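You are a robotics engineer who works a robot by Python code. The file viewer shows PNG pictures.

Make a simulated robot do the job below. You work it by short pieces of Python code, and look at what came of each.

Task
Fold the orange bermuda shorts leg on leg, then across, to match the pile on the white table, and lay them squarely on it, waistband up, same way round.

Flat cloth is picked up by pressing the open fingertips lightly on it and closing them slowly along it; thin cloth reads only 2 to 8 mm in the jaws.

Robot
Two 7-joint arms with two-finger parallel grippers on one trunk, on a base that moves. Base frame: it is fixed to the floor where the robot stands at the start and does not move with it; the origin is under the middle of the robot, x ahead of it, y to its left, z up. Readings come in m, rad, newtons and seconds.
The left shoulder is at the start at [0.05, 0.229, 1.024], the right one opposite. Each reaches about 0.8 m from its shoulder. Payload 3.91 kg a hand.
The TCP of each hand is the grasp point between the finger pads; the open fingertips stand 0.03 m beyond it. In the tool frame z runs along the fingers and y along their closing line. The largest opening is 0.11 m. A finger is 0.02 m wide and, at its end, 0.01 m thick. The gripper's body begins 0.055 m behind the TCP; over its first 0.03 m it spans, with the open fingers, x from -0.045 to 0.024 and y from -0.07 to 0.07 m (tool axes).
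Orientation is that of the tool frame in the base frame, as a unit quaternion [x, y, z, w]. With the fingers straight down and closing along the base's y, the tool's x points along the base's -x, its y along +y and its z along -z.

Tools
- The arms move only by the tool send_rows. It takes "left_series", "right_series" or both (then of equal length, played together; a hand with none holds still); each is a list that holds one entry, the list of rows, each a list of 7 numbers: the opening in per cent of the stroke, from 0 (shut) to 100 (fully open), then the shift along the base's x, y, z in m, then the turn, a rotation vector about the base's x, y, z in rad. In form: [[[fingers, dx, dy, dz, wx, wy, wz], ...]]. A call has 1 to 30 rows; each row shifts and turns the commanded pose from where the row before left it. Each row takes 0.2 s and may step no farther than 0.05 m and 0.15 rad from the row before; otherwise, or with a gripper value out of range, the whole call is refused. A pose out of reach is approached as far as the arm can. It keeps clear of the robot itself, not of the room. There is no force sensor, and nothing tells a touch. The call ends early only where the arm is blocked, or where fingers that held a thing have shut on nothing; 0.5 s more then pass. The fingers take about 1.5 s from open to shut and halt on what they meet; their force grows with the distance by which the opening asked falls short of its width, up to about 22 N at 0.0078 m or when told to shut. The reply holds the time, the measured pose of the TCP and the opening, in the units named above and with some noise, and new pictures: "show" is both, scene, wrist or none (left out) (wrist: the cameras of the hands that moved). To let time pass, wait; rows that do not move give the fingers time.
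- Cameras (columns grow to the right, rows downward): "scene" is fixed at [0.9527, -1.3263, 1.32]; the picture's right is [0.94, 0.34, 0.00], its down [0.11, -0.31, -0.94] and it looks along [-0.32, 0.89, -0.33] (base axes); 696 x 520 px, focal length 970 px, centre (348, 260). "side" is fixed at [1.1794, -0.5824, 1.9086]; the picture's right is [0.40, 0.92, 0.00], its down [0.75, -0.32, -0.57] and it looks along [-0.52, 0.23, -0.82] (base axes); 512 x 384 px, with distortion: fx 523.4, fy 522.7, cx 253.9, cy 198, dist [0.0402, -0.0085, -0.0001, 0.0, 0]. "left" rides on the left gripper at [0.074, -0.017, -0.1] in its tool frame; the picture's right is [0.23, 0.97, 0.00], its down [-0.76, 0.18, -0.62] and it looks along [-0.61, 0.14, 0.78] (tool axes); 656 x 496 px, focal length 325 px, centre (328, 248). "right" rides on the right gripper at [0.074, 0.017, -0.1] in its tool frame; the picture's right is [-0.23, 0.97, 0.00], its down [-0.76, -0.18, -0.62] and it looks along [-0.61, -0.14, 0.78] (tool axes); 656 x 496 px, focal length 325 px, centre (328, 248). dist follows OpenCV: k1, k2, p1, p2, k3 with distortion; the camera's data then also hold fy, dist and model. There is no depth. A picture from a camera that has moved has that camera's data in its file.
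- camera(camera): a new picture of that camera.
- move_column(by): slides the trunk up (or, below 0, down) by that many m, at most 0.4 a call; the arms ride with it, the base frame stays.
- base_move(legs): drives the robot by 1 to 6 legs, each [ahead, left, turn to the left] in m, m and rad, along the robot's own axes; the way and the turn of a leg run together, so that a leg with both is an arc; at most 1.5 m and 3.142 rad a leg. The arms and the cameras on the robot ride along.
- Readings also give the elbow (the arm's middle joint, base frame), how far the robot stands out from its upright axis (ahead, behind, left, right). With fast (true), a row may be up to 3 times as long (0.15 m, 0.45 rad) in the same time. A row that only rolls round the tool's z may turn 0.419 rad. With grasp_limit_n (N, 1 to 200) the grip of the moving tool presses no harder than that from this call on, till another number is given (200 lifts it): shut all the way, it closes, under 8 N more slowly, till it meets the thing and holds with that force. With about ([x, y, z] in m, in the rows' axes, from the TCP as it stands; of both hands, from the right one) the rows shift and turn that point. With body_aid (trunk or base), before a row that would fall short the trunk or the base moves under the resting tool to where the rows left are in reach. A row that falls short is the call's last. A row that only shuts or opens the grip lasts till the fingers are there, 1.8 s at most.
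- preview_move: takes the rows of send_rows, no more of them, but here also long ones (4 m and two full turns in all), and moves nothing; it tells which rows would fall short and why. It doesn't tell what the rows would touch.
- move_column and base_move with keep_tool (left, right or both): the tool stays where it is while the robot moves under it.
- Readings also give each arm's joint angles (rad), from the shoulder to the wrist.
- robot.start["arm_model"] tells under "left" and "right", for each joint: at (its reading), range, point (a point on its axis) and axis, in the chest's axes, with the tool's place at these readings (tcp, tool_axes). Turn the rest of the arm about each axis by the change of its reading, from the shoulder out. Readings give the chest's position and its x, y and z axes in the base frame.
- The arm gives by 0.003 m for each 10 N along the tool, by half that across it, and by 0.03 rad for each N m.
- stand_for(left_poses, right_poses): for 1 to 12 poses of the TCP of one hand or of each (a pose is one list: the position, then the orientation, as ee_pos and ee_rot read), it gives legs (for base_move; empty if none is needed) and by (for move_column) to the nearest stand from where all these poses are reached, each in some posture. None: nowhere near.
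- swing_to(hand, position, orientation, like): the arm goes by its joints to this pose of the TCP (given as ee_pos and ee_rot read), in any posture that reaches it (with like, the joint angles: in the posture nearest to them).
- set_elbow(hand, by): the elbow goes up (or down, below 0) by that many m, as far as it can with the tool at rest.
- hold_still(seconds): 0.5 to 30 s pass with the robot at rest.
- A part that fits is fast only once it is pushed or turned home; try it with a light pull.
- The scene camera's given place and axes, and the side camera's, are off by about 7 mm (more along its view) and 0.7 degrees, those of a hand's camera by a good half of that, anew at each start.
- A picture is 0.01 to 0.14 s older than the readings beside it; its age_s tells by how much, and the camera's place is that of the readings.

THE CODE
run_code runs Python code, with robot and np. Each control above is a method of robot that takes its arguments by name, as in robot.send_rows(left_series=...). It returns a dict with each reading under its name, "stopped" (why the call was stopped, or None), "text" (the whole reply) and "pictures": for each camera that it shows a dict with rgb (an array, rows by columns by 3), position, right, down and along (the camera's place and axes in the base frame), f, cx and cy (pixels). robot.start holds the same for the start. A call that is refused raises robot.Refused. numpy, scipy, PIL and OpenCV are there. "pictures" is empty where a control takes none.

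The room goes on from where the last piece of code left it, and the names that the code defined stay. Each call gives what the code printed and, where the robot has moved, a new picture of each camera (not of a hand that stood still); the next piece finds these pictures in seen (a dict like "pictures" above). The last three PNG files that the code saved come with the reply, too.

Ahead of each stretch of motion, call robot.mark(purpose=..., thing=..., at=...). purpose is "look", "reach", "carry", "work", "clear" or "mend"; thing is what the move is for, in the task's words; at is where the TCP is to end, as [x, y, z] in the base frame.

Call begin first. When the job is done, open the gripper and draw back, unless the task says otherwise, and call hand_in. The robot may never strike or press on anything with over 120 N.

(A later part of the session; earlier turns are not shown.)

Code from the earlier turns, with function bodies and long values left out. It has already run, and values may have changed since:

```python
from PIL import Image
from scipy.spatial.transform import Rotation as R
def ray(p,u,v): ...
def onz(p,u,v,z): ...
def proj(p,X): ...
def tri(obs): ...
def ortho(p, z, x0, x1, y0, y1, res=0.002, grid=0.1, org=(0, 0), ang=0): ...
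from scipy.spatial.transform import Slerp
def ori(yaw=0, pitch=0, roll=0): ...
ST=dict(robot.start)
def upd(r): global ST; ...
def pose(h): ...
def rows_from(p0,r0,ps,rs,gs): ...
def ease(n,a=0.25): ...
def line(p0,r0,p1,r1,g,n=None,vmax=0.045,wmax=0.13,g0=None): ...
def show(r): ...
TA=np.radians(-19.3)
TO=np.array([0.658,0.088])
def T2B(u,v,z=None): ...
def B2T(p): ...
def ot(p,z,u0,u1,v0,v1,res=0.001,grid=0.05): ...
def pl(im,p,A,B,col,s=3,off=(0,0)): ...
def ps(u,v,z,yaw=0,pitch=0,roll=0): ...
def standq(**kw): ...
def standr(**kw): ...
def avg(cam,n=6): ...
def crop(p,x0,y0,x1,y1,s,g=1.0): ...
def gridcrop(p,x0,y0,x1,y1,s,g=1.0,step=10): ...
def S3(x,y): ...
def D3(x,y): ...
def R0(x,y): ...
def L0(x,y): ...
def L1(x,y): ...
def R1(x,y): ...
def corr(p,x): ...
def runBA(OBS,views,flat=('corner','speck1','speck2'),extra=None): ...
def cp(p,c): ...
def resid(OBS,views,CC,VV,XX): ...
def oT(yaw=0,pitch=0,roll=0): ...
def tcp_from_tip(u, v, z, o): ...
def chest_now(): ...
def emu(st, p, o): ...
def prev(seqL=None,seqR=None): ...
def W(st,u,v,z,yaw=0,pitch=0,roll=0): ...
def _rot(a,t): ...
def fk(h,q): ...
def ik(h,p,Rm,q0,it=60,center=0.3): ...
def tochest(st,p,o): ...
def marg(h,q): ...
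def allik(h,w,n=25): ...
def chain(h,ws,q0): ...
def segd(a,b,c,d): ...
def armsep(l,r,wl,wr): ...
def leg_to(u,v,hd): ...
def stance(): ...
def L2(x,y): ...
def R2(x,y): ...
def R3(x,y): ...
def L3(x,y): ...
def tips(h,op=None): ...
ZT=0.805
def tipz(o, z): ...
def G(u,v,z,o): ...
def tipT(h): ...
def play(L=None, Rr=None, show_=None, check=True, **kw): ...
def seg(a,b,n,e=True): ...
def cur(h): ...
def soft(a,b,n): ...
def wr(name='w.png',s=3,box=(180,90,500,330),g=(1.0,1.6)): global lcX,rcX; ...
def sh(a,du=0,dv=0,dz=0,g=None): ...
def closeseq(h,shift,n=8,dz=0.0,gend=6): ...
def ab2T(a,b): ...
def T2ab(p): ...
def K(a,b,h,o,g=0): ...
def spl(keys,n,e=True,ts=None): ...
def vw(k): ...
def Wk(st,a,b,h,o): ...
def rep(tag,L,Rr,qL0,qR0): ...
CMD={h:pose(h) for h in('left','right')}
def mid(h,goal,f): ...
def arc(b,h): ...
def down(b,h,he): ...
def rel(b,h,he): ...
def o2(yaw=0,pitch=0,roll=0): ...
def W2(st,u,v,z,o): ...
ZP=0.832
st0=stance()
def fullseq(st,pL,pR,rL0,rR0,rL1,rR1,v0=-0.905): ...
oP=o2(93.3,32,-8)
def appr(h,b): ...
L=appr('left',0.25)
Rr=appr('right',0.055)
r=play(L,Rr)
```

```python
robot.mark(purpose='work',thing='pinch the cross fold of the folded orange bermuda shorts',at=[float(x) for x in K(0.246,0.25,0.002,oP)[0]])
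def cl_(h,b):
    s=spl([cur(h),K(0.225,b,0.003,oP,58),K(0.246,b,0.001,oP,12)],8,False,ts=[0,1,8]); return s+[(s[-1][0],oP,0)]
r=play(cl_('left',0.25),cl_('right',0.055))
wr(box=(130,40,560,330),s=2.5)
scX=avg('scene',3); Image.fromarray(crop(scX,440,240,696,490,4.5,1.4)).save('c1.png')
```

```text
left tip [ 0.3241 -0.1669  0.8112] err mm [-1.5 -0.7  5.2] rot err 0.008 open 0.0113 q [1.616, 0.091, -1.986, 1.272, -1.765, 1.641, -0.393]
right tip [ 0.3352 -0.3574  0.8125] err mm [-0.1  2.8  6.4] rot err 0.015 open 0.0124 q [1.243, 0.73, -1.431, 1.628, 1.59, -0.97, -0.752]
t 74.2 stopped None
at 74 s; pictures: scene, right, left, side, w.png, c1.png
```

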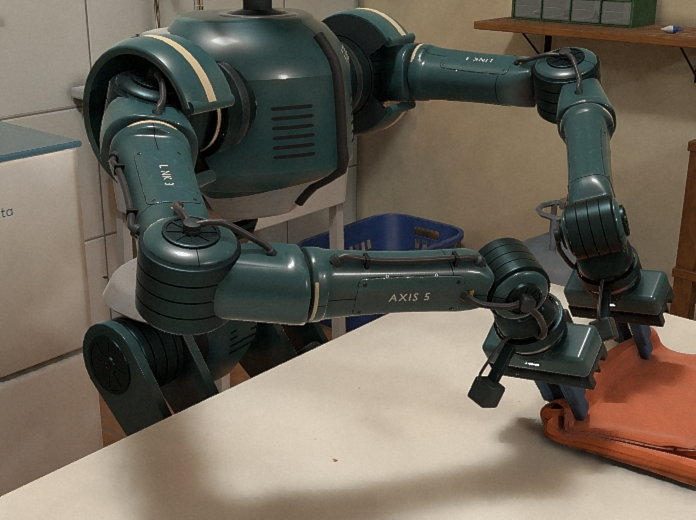

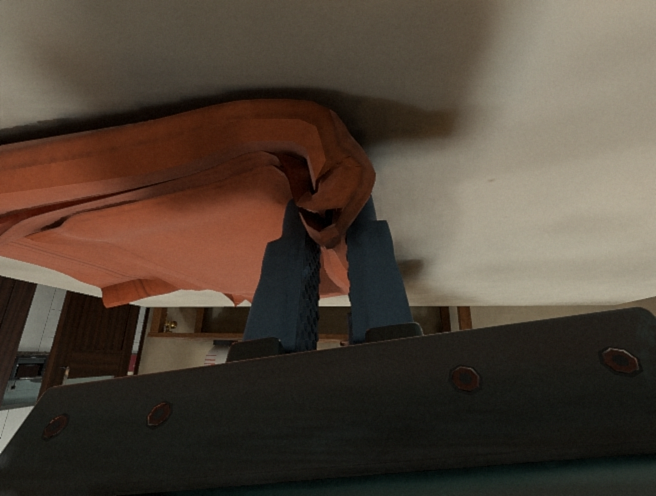

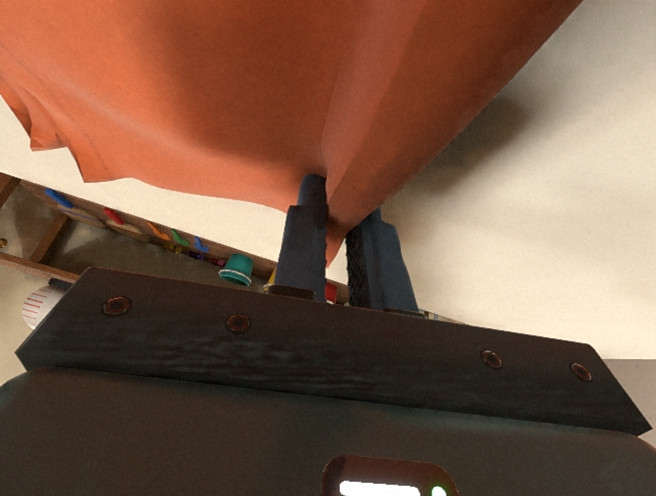

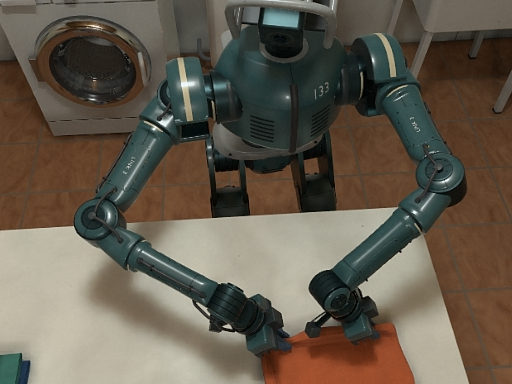

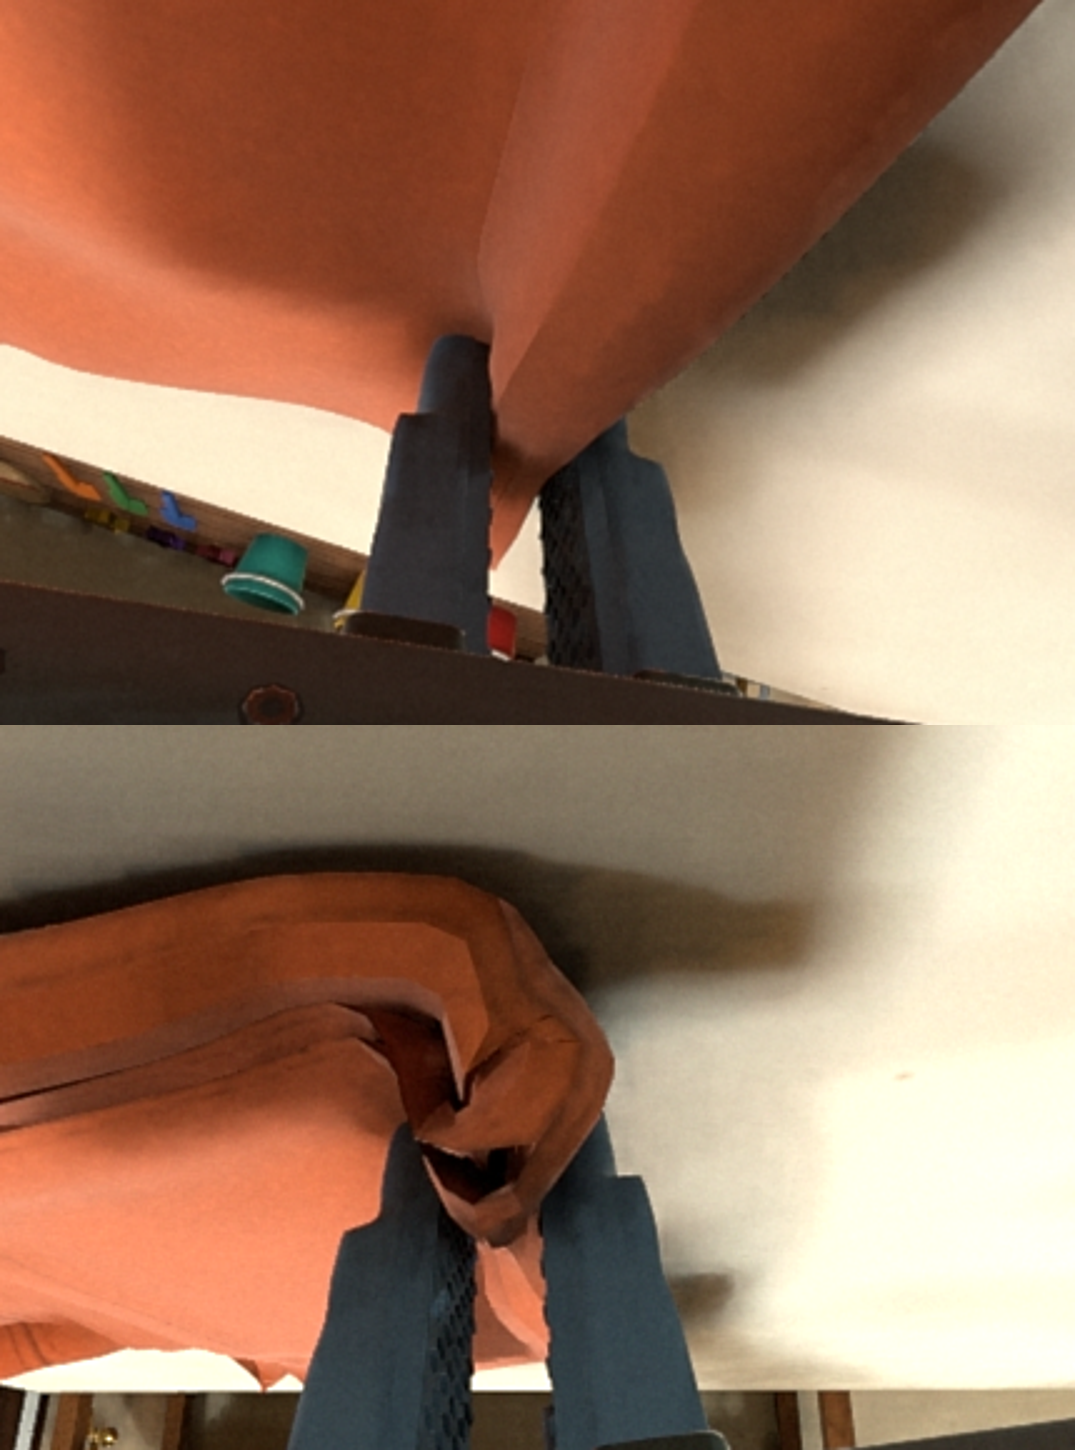

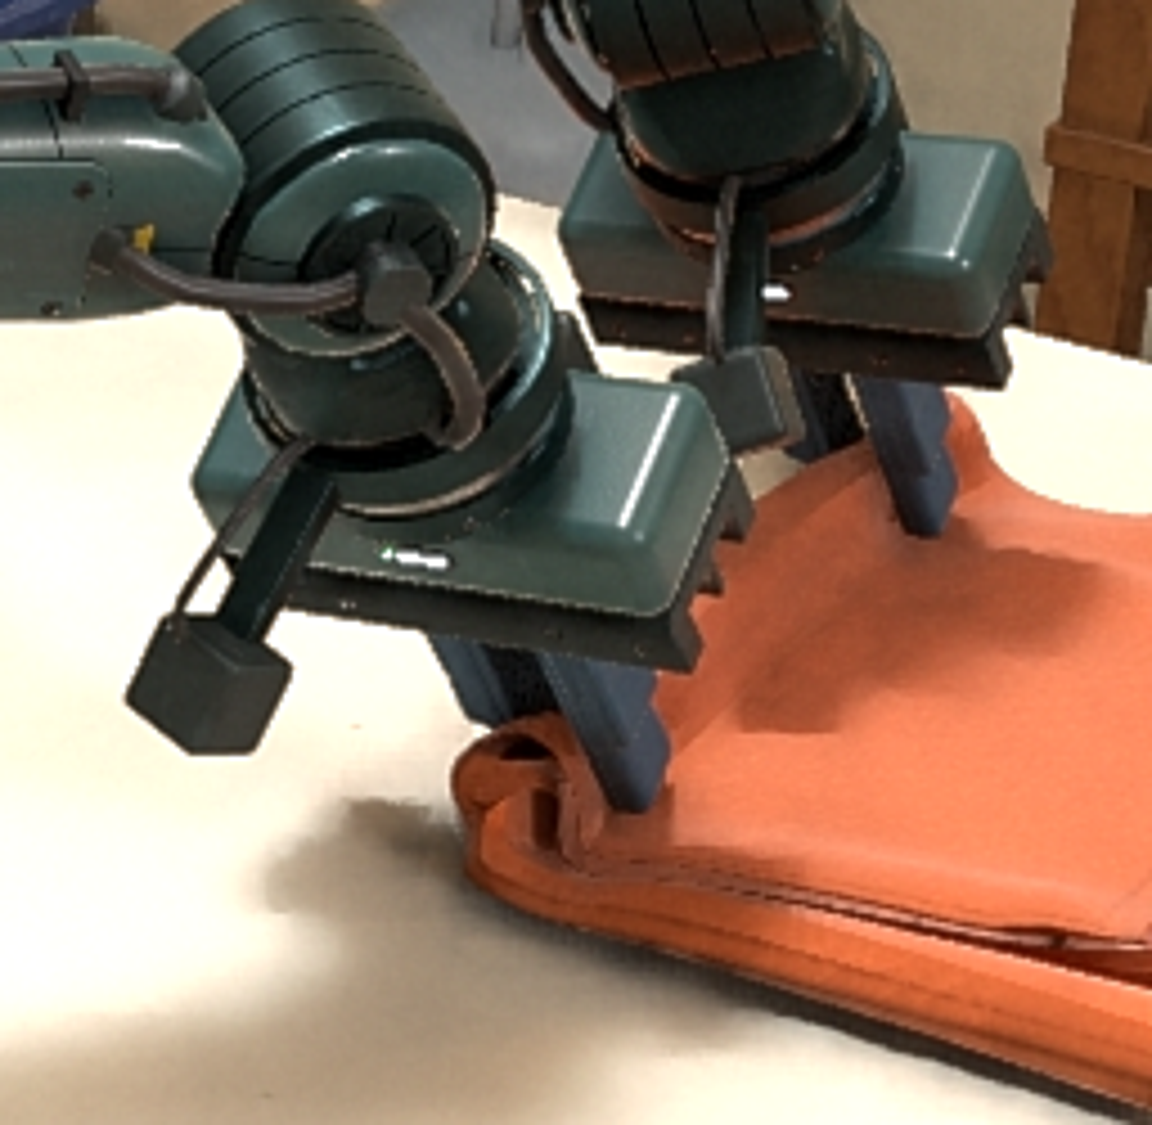

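```python
oU=o2(93.3,32,0)
def up_(h,b): return spl([cur(h),K(0.255,b,0.05,o2(93.3,32,-6)),K(0.275,b,0.15,o2(93.3,32,-3)),K(0.283,b,0.24,oU),K(0.283,b,0.295,oU)],15,ts=[0,.17,.47,.78,1])
L=up_('left',0.25); Rr=up_('right',0.057)
robot.mark(purpose='carry',thing='folded orange bermuda shorts',at=[float(x) for x in L[-1][0]])
r=play(L,Rr)
scX=avg('scene',1); Image.fromarray(crop(scX,440,60,696,460,3,1.5)).save('c1.png')
```

```text
left tip [ 0.362  -0.1637  1.1003] err mm [-0.2  0.1  0.4] rot err 0.004 open 0.0099 q [2.066, -0.143, -2.002, 0.606, -1.384, 2.012, -1.084]
right tip [ 0.3734 -0.3558  1.0997] err mm [ 0.5  0.2 -0.3] rot err 0.004 open 0.0103 q [1.756, 0.487, -1.23, 1.145, 1.951, -1.62, -0.726]
t 77.7 stopped None
at 78 s; pictures: scene, right, left, side, c1.png
```

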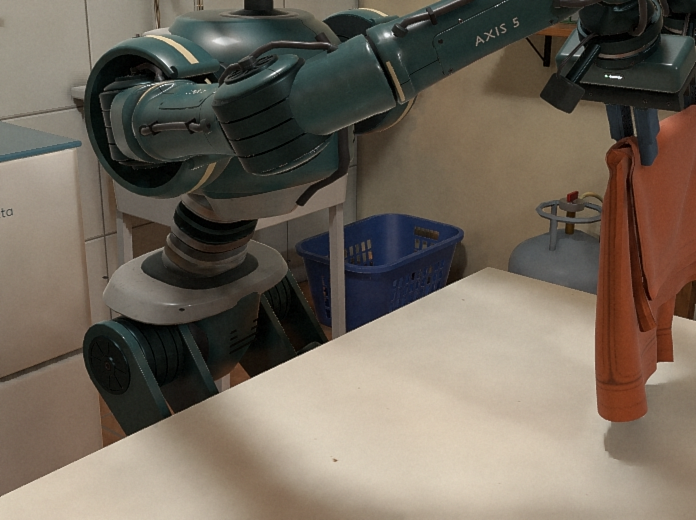

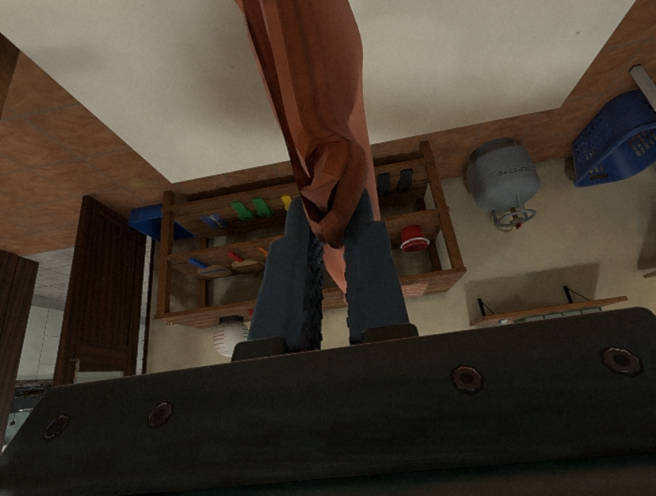

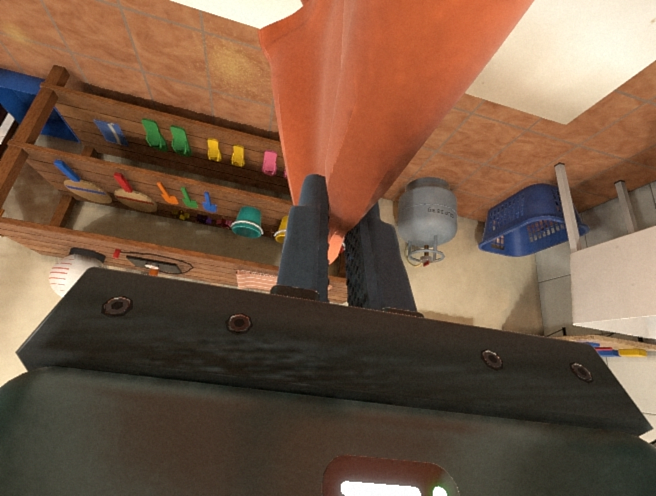

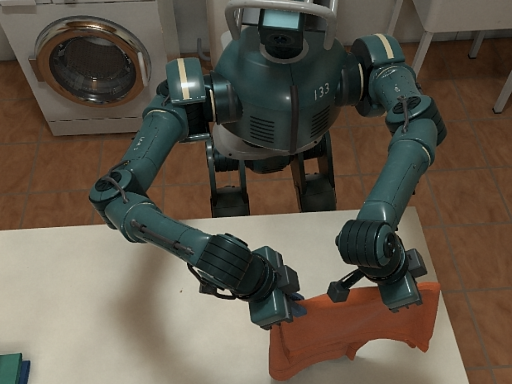

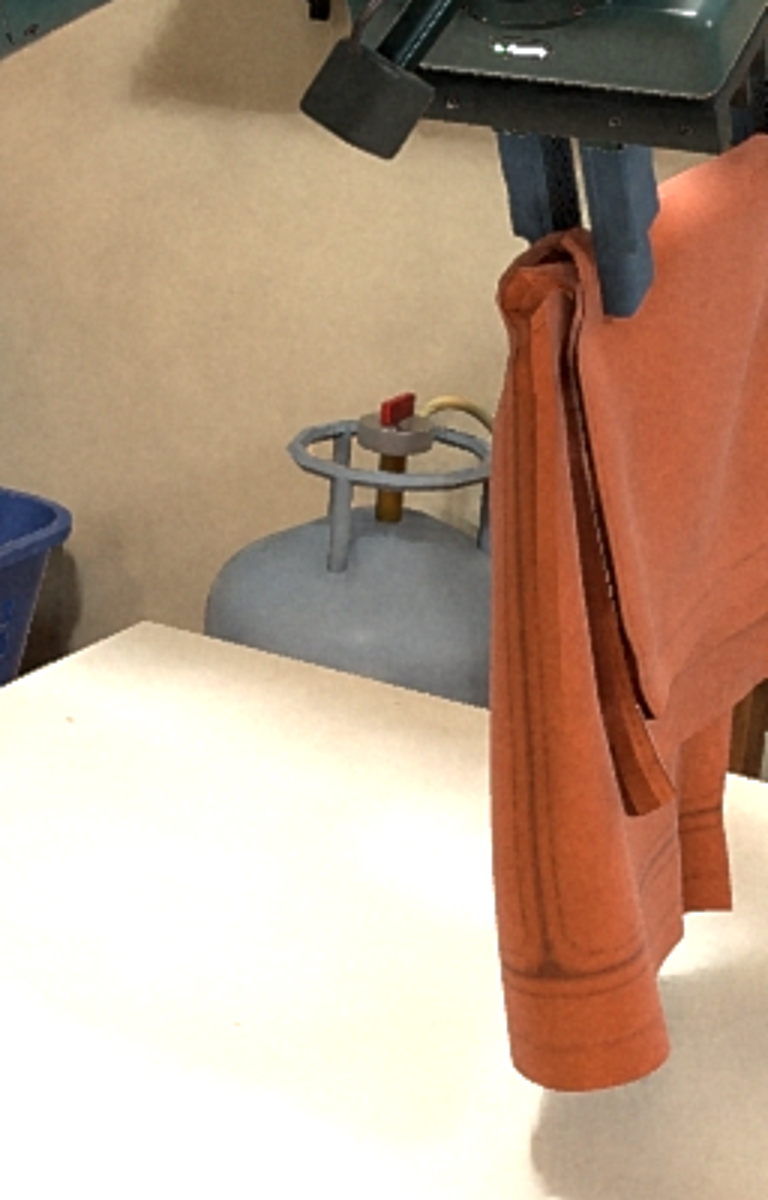

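```python
def onv(p,uv,v):
    o,d=ray(p,*uv); n=np.array([-np.sin(TA),np.cos(TA),0]); t=(v-(o-np.r_[TO,0])@n)/(d@n); return B2T(o+d*t)
q=cp(scX,'scene')
def C3(x,y): return (440+x/3,60+y/3)
for n,uv,v in [('waist bottom',C3(590,1090),-0.41),('waist side',C3(730,910),-0.20),('inner hem',C3(650,812),-0.385),('outer hem',C3(653,718),-0.38),('apex',C3(540,240),-0.40),('tip',C3(620,315),-0.36)]: print(n,onv(q,uv,v))
sdX=avg('side',3); Image.fromarray(crop(sdX,250,260,460,384,6,1.5)).save('c1.png')
def layseq(st,v0,uL=0.56,uR=0.367,yaw=1):
    keys=[(v0,0.275,12,35),(v0-0.045,0.225,11,35),(v0-0.11,0.16,9,34),(-1.07,0.085,4,31),(-1.137,0.028,0,28)]
    L=[W2(st,uL,v,ZP+h,o2(yaw,32,a)) for v,h,a,b in keys]; Rr=[W2(st,uR,v-0.003,ZP+h,o2(yaw,32,b)) for v,h,a,b in keys]
    return L,Rr
for st in ((-0.194,-0.935,-32,1.10),(-0.196,-0.936,-34,1.10),(-0.196,-0.936,-34,1.13)):
    for v0 in (-0.88,-0.86,-0.84):
        print(st,v0,prev(*layseq(st,v0)).replace('; with body_aid the robot looks for a place from which the rows are in reach',''))
```

```text
waist bottom [ 0.4254 -0.41    0.8596]
waist side [ 0.3902 -0.2     0.8372]
inner hem [ 0.4241 -0.385   0.9485]
outer hem [ 0.4194 -0.38    0.978 ]
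apex [ 0.3737 -0.4     1.1287]
tip [ 0.3852 -0.36    1.0999]
(-0.194, -0.935, -32, 1.1) -0.88 every row is in reach
(-0.194, -0.935, -32, 1.1) -0.86 right hand would fall short: row 1 (row 1: joint 2 at its end (1 is at the shoulder); short by 0.015 m and 0.035 rad; another posture of the arm reaches the last pose)
(-0.194, -0.935, -32, 1.1) -0.84 right hand would fall short: row 1, 2 (row 1: joint 2 at its end (1 is at the shoulder); short by 0.031 m and 0.07 rad; another posture of the arm reaches the last pose)
(-0.196, -0.936, -34, 1.1) -0.88 right hand would fall short: row 1 (row 1: joint 2 at its end (1 is at the shoulder); short by 0.016 m and 0.035 rad; another posture of the arm reaches the last pose)
(-0.196, -0.936, -34, 1.1) -0.86 right hand would fall short: row 1, 2 (row 1: joint 2 at its end (1 is at the shoulder); short by 0.032 m and 0.07 rad; another posture of the arm reaches the last pose)
(-0.196, -0.936, -34, 1.1) -0.84 right hand would fall short: row 1, 2 (row 1: joint 2 at its end (1 is at the shoulder); short by 0.048 m and 0.105 rad; another posture of the arm reaches the last pose)
(-0.196, -0.936, -34, 1.13) -0.88 right hand would fall short: row 1 (row 1: joint 2 at its end (1 is at the shoulder); short by 0.01 m and 0.017 rad; another posture of the arm reaches the last pose)
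(-0.196, -0.936, -34, 1.13) -0.86 right hand would fall short: row 1, 2 (row 1: joint 2 at its end (1 is at the shoulder); short by 0.026 m and 0.052 rad; another posture of the arm reaches the last pose)
(-0.196, -0.936, -34, 1.13) -0.84 right hand would fall short: row 1, 2 (row 1: joint 2 at its end (1 is at the shoulder); short by 0.044 m and 0.087 rad; another posture of the arm reaches the last pose)
at 82 s; pictures: scene, side, c1.png
```

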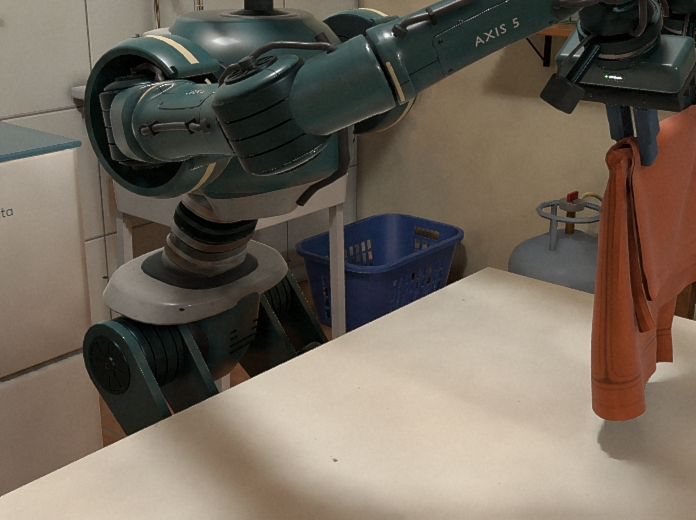

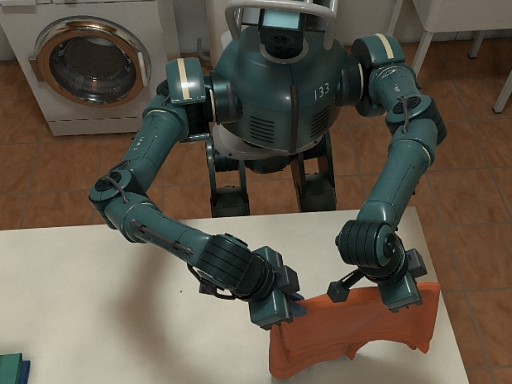

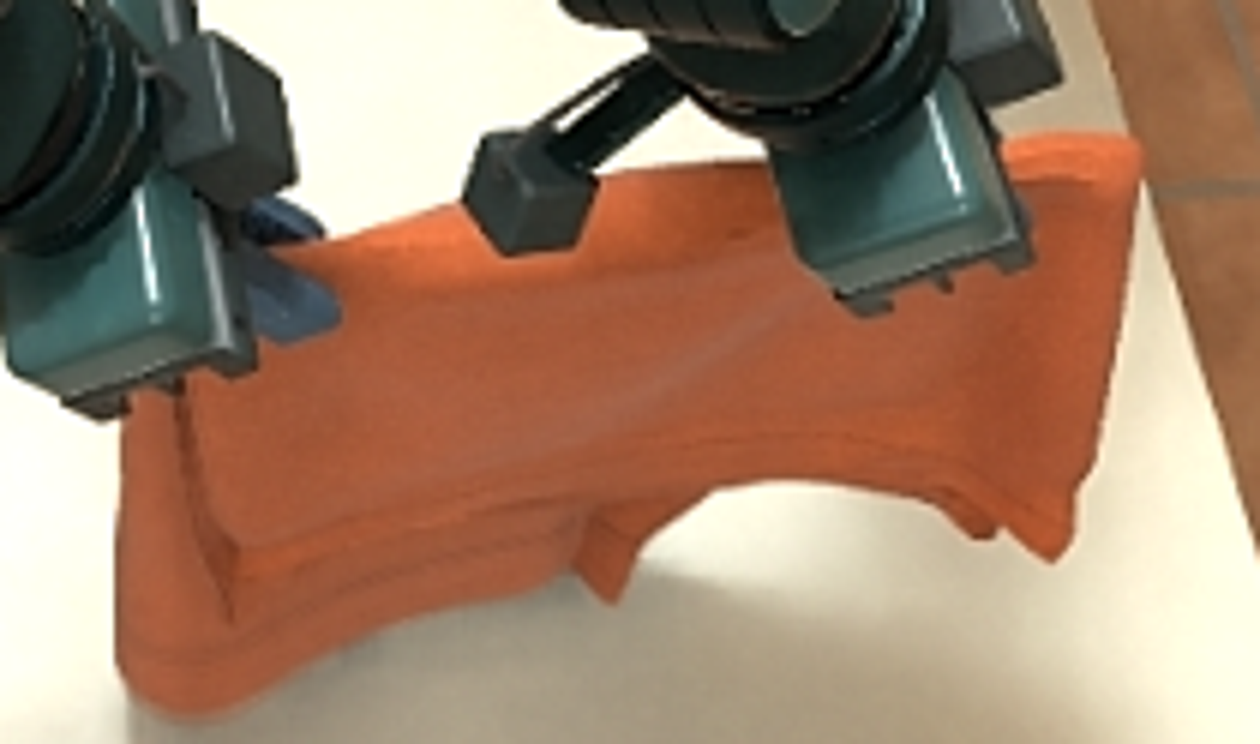

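```python
def layseq(st,v0,pL1,rR0,rL0=12,uL=0.56,uR=0.367,yaw=1):
    keys=[(v0,0.265,0),(v0-0.018,0.235,0.1),(-0.955,0.155,0.35),(-1.055,0.08,0.7),(-1.15,0.028,1)]
    L=[W2(st,uL,v,ZP+h,o2(yaw,32+(pL1-32)*s_,rL0*(1-s_))) for v,h,s_ in keys]; Rr=[W2(st,uR,v-0.003,ZP+h,o2(yaw,32+(pL1-32)*s_*.5,rR0+(28-rR0)*s_)) for v,h,s_ in keys]
    L.append(W2(st,uL,-1.20,ZP+0.035,o2(yaw,pL1,-18))); Rr.append(W2(st,uR,-1.20,ZP+0.035,o2(yaw,33,20)))
    return L,Rr
for hd in (-28,-30,-32):
    u0=-(0.155+0.0012*abs(hd)); v0=-1.187+np.sqrt(0.336**2-(0.028-u0)**2); st=(round(u0,3),round(float(v0),3),hd,1.10)
    for v0,pL1,rR0,rL0 in ((-0.865,37,35,12),(-0.865,37,45,12),(-0.865,37,45,20),(-0.85,37,48,15)):
        print(st,v0,pL1,rR0,rL0,prev(*layseq(st,v0,pL1,rR0,rL0)).replace('; with body_aid the robot looks for a place from which the rows are in reach',''))
```

```text
(-0.189, -0.93, -28, 1.1) -0.865 37 35 12 left hand would fall short: row 5, 6 (row 5: the arm is stretched; short by 0.011 m and 0.0 rad; the last pose is in reach with the trunk moved by -0.05 m)
(-0.189, -0.93, -28, 1.1) -0.865 37 45 12 left hand would fall short: row 5, 6 (row 5: the arm is stretched; short by 0.011 m and 0.0 rad; the last pose is in reach with the trunk moved by -0.05 m)
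(-0.189, -0.93, -28, 1.1) -0.865 37 45 20 left hand would fall short: row 5, 6 (row 5: the arm is stretched; short by 0.012 m and 0.017 rad; the last pose is in reach with the trunk moved by -0.05 m)
(-0.189, -0.93, -28, 1.1) -0.85 37 48 15 left hand would fall short: row 5, 6 (row 5: the arm is stretched; short by 0.011 m and 0.0 rad; the last pose is in reach with the trunk moved by -0.05 m)
(-0.191, -0.932, -30, 1.1) -0.865 37 35 12 every row is in reach
(-0.191, -0.932, -30, 1.1) -0.865 37 45 12 every row is in reach
(-0.191, -0.932, -30, 1.1) -0.865 37 45 20 every row is in reach
(-0.191, -0.932, -30, 1.1) -0.85 37 48 15 every row is in reach
(-0.193, -0.934, -32, 1.1) -0.865 37 35 12 right hand would fall short: row 1 (row 1: joint 2 at its end (1 is at the shoulder); short by 0.007 m and 0.017 rad; another posture of the arm reaches the last pose)
(-0.193, -0.934, -32, 1.1) -0.865 37 45 12 every row is in reach
(-0.193, -0.934, -32, 1.1) -0.865 37 45 20 every row is in reach
(-0.193, -0.934, -32, 1.1) -0.85 37 48 15 every row is in reach
at 82 s; pictures: scene, side
```

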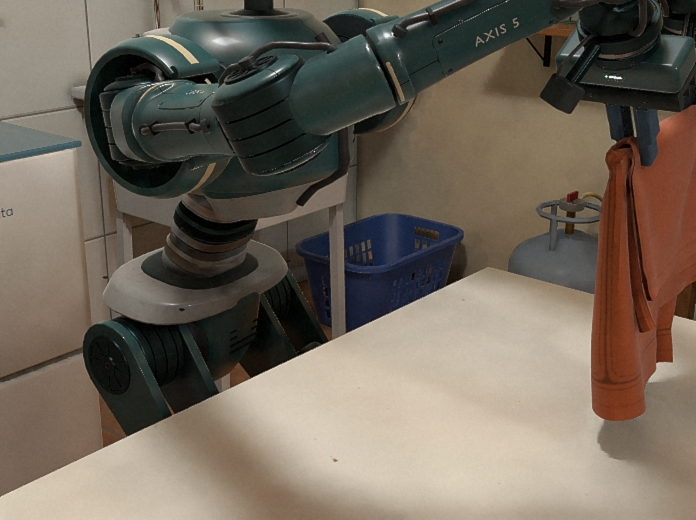

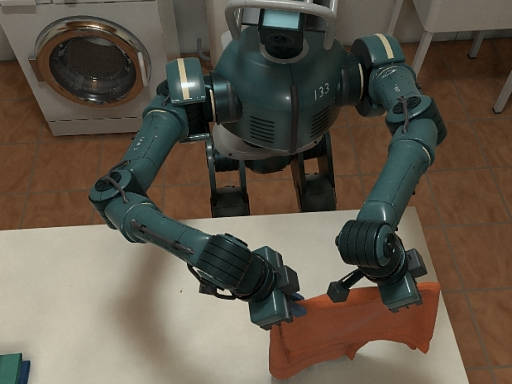

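```python
stF=(-0.193,-0.933,-32,1.10)
Ls,Rs=layseq(stF,-0.865,37,42,12)
eL=emu(*Ls[0]); eR=emu(*Rs[0])
def tipB_(p,o): return np.array(p)+o.apply([0,0,0.03])
a0,b0=tipB_(*CMD['left']),tipB_(*CMD['right']); a1,b1=tipB_(*eL),tipB_(*eR)
ang=lambda d: np.arctan2(d[1],d[0])
th0,th1=ang(a0-b0),ang(a1-b1); w0,w1=np.linalg.norm(a0-b0),np.linalg.norm(a1-b1); print(np.degrees(th1-th0),w0,w1,B2T(a1),B2T(b1))
slL=Slerp([0,1],R.concatenate([CMD['left'][1],eL[1]])); slR=Slerp([0,1],R.concatenate([CMD['right'][1],eR[1]]))
L=[];Rr=[]
for s_ in np.clip(ease(16,0.35),0,1):
    c=(a0+b0)/2*(1-s_)+(a1+b1)/2*s_; th=th0+(th1-th0)*s_; d=np.array([np.cos(th),np.sin(th),0])*(w0+(w1-w0)*s_)/2
    oL,oR=slL(s_),slR(s_)
    L.append((c+d-oL.apply([0,0,0.03]),oL,0)); Rr.append((c-d-oR.apply([0,0,0.03]),oR,0))
robot.mark(purpose='carry',thing='folded orange bermuda shorts to the pile',at=[float(x) for x in Ls[0][1]])
r=play(L,Rr)
if r and not r['stopped'] and min(ST['left_opening'],ST['right_opening'])>0.006:
    lg=leg_to(*stF[:3]); print(lg)
```

```text
-53.71849512582844 0.1930000000000001 0.1930233146539558 [0.3577 0.1884 1.0978] [0.2087 0.0656 1.0978]
left tip [0.3583 0.1886 1.0927] err mm [ 0.6 -0.1  0. ] rot err 0.005 open 0.0094 q [2.232, 0.784, -2.11, 1.201, -1.695, 1.484, -2.316]
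right tip [0.2094 0.0661 1.0938] err mm [0.6 0.3 0.1] rot err 0.007 open 0.0099 q [1.834, -0.38, -1.412, 0.911, 1.792, -0.881, 0.953]
t 85.3 stopped None
[0.12975659463310835, -0.5961057754743877, -0.6735394639669661]
at 85 s; pictures: scene, right, left, side
```

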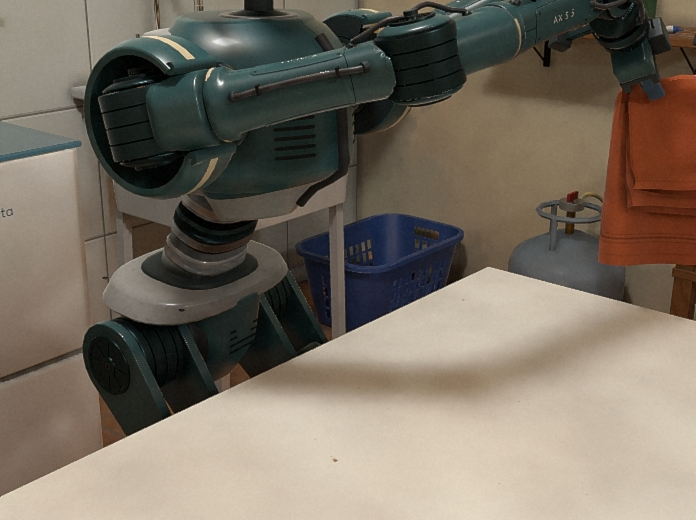

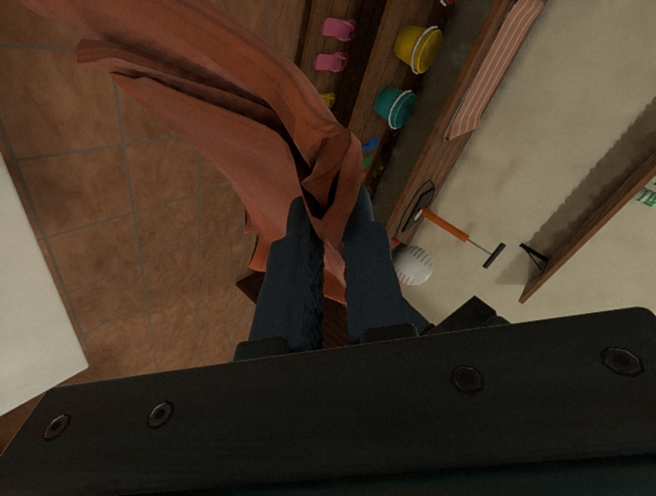

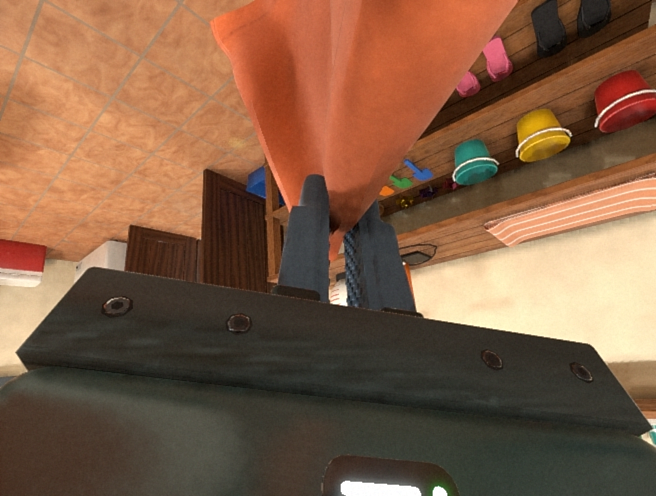

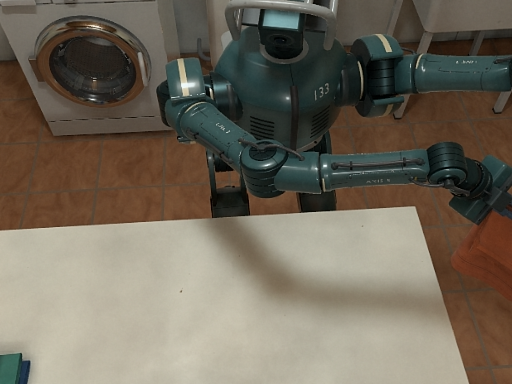

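```python
def leg_between(s0,s1):
    d=np.array(s1[:2])-np.array(s0[:2]); h=np.radians(s0[2]); th=np.radians(s1[2]-s0[2]); a=-(h+th/2)
    e=np.array([np.cos(a)*d[0]-np.sin(a)*d[1],np.sin(a)*d[0]+np.cos(a)*d[1]])/np.sinc(th/2/np.pi)
    return [float(e[0]),float(e[1]),float(th)]
s0=stance(); sm=(-0.203,-0.634,-12.7); sF=(-0.196,-0.930,-32)
legs=[leg_between(s0,sm),leg_between(sm,sF)]; print(legs)
r=upd(robot.base_move(legs=legs)); show(r); print(stance())
CMD={h:pose(h) for h in('left','right')}
print(tipT('left'),tipT('right'))
```

```text
[[0.001558684086987569, -0.3013466148308178, -0.33669091833206083], [0.11959674454667765, -0.27238807979991125, -0.3368485456349056]]
{'stopped': None, 't': 93.9, 'left_ee_pos': [0.8835, -0.909, 1.1231], 'left_ee_rot': [0.182, 0.939, 0.056, 0.288], 'left_opening': 0.0083, 'right_ee_pos': [0.6968, -0.8592, 1.1161], 'right_ee_rot': [0.24, 0.87, 0.299, 0.31], 'right_opening': 0.0097, 'robot x, y, heading': [0.1661, -0.7268, -0.894], 'stands out': [0.62, 0.3, 0.51, 0.3], 'chest position': [0.1665, -0.7245, 1.0999]}
(np.float64(-0.19533522362366357), np.float64(-0.929286097179923), np.float64(-31.983822058321966), np.float64(1.0999))
[ 0.5582 -0.8609  1.0931] [ 0.3653 -0.8639  1.0933]
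at 94 s; pictures: scene, right, left, side
```

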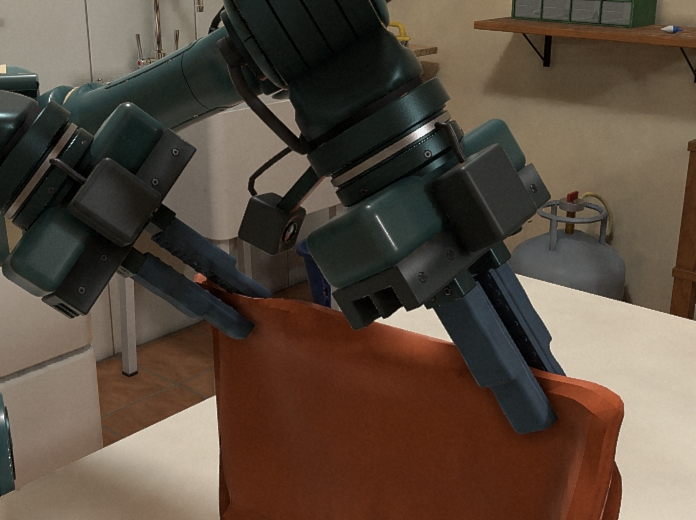

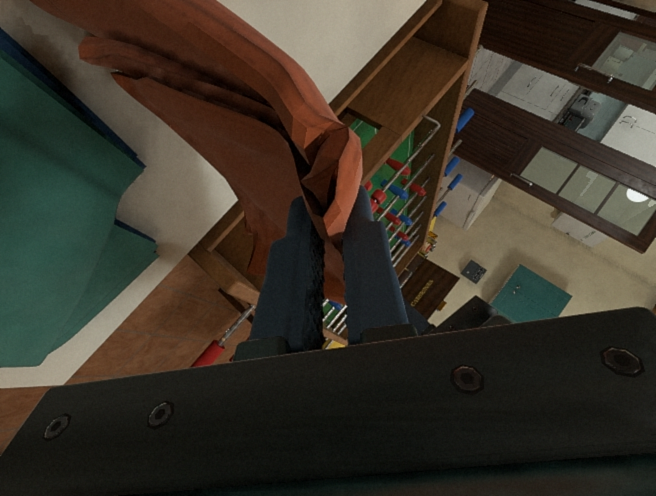

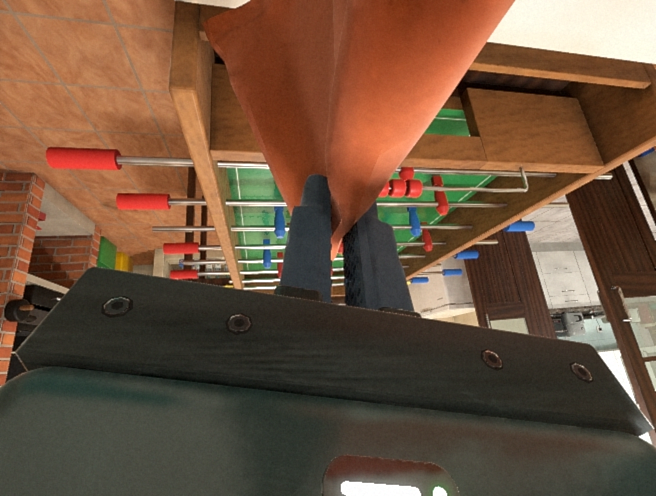

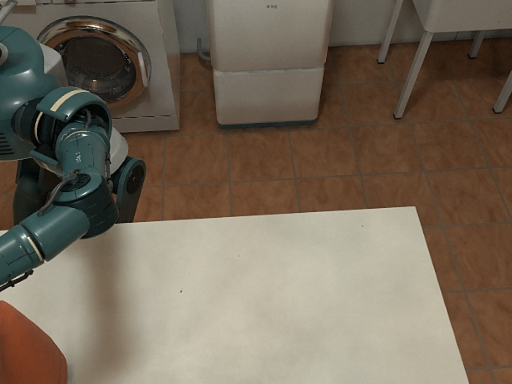

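```python
q=cp(seen['scene'],'scene')
for n,uv,v in [('near top',(197,277),-0.85),('near side',(216,350),-0.85),('near side low',(220,515),-0.86),('far top',(623,402),-0.865),('far low',(620,510),-0.865),('apex mid',(400,330),-0.865),('Ltip',(540,430),-0.873),('Rtip',(245,337),-0.872)]: print(n,onv(q,uv,v))
q=cp(seen['right'],'right')
for n,uv,z in [('waist far corner',(140,168),0.832),('hem far corner',(155,245),0.825),('hem far corner2',(156,257),0.828),('fold far corner',(38,366),0.832),('waist edge',(0,28),0.83),('table corner',(64,385),ZT)]: print(n,B2T(onz(q,*uv,z)))
Image.fromarray(np.clip(ot(q,0.83,0.25,0.72,-1.28,-0.8,0.0006,0.05).astype(float)*1.7,0,255).astype(np.uint8)).save('c1.png')
```

```text
near top [ 0.3021 -0.85    1.1026]
near side [ 0.3173 -0.85    1.0566]
near side low [ 0.3262 -0.86    0.9427]
far top [ 0.5942 -0.865   1.121 ]
far low [ 0.5986 -0.865   1.0685]
apex mid [ 0.4734 -0.865   1.1202]
Ltip [ 0.5601 -0.873   1.0982]
Rtip [ 0.3673 -0.872   1.0876]
waist far corner [ 0.4975 -0.9145  0.832 ]
hem far corner [ 0.6007 -0.9837  0.825 ]
hem far corner2 [ 0.6147 -0.9972  0.828 ]
fold far corner [ 0.5922 -1.1815  0.832 ]
waist edge [ 0.3514 -0.8982  0.83  ]
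table corner [ 0.688  -1.2411  0.805 ]
at 94 s; pictures: c1.png
```

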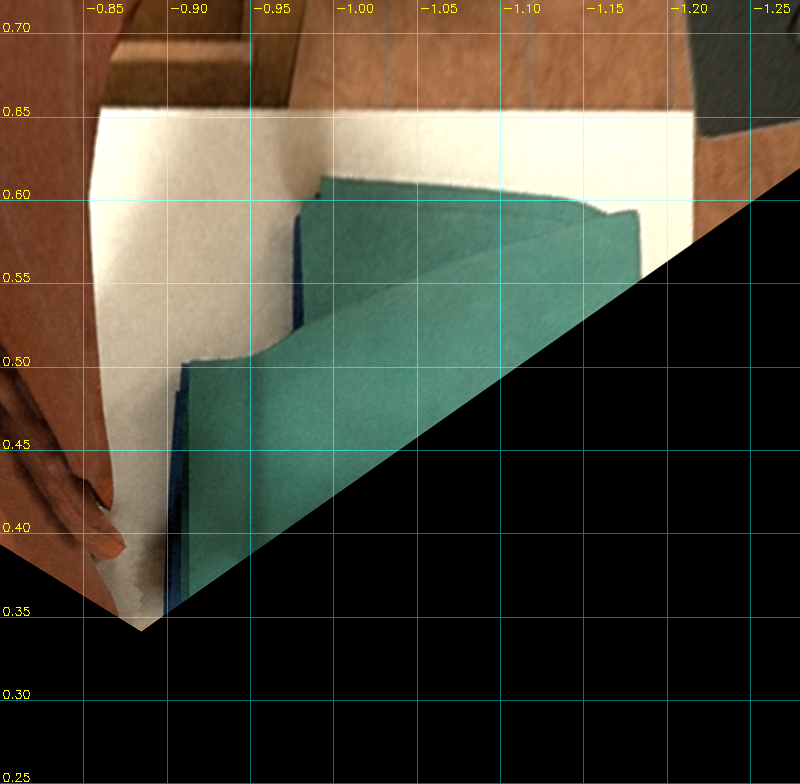

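```python
keys=[(-0.885,0.235,0.1),(-0.96,0.155,0.35),(-1.055,0.085,0.7),(-1.145,0.034,1)]
def TK(u,v,h,o,g=0): return (tcp_from_tip(u,v,ZP+h,o),o,g)
uL,uR=0.561,0.368
L=spl([cur('left')]+[TK(uL,v,h,o2(1,32+5*s_,12*(1-s_))) for v,h,s_ in keys],17)
Rr=spl([cur('right')]+[TK(uR,v-0.003,h,o2(1,32+2.5*s_,42-12*s_)) for v,h,s_ in keys],17)
robot.mark(purpose='carry',thing='folded orange bermuda shorts onto the pile',at=[float(x) for x in L[-1][0]])
r=play(L,Rr)
if r:
    rcX=avg('right',2); lcX=avg('left',2); sdX=avg('side',3)
    Image.fromarray(np.vstack([crop(lcX,0,0,656,340,2,1.0),crop(rcX,0,0,656,340,2,1.7)])).save('w.png')
    Image.fromarray(crop(sdX,0,284,120,384,8,1.6)).save('c1.png')
```

```text
left tip [ 0.5613 -1.1443  0.8607] err mm [0.4 0.6 0.6] rot err 0.004 open 0.0083 q [1.573, 0.07, -2.014, 0.469, -1.768, 1.04, -1.988]
right tip [ 0.3678 -1.148   0.861 ] err mm [-0.3  0.2 -0. ] rot err 0.006 open 0.0094 q [1.445, 0.187, -1.623, 1.162, 1.717, -0.703, 0.459]
t 99.0 stopped None
at 99 s; pictures: scene, right, left, side, w.png, c1.png
```

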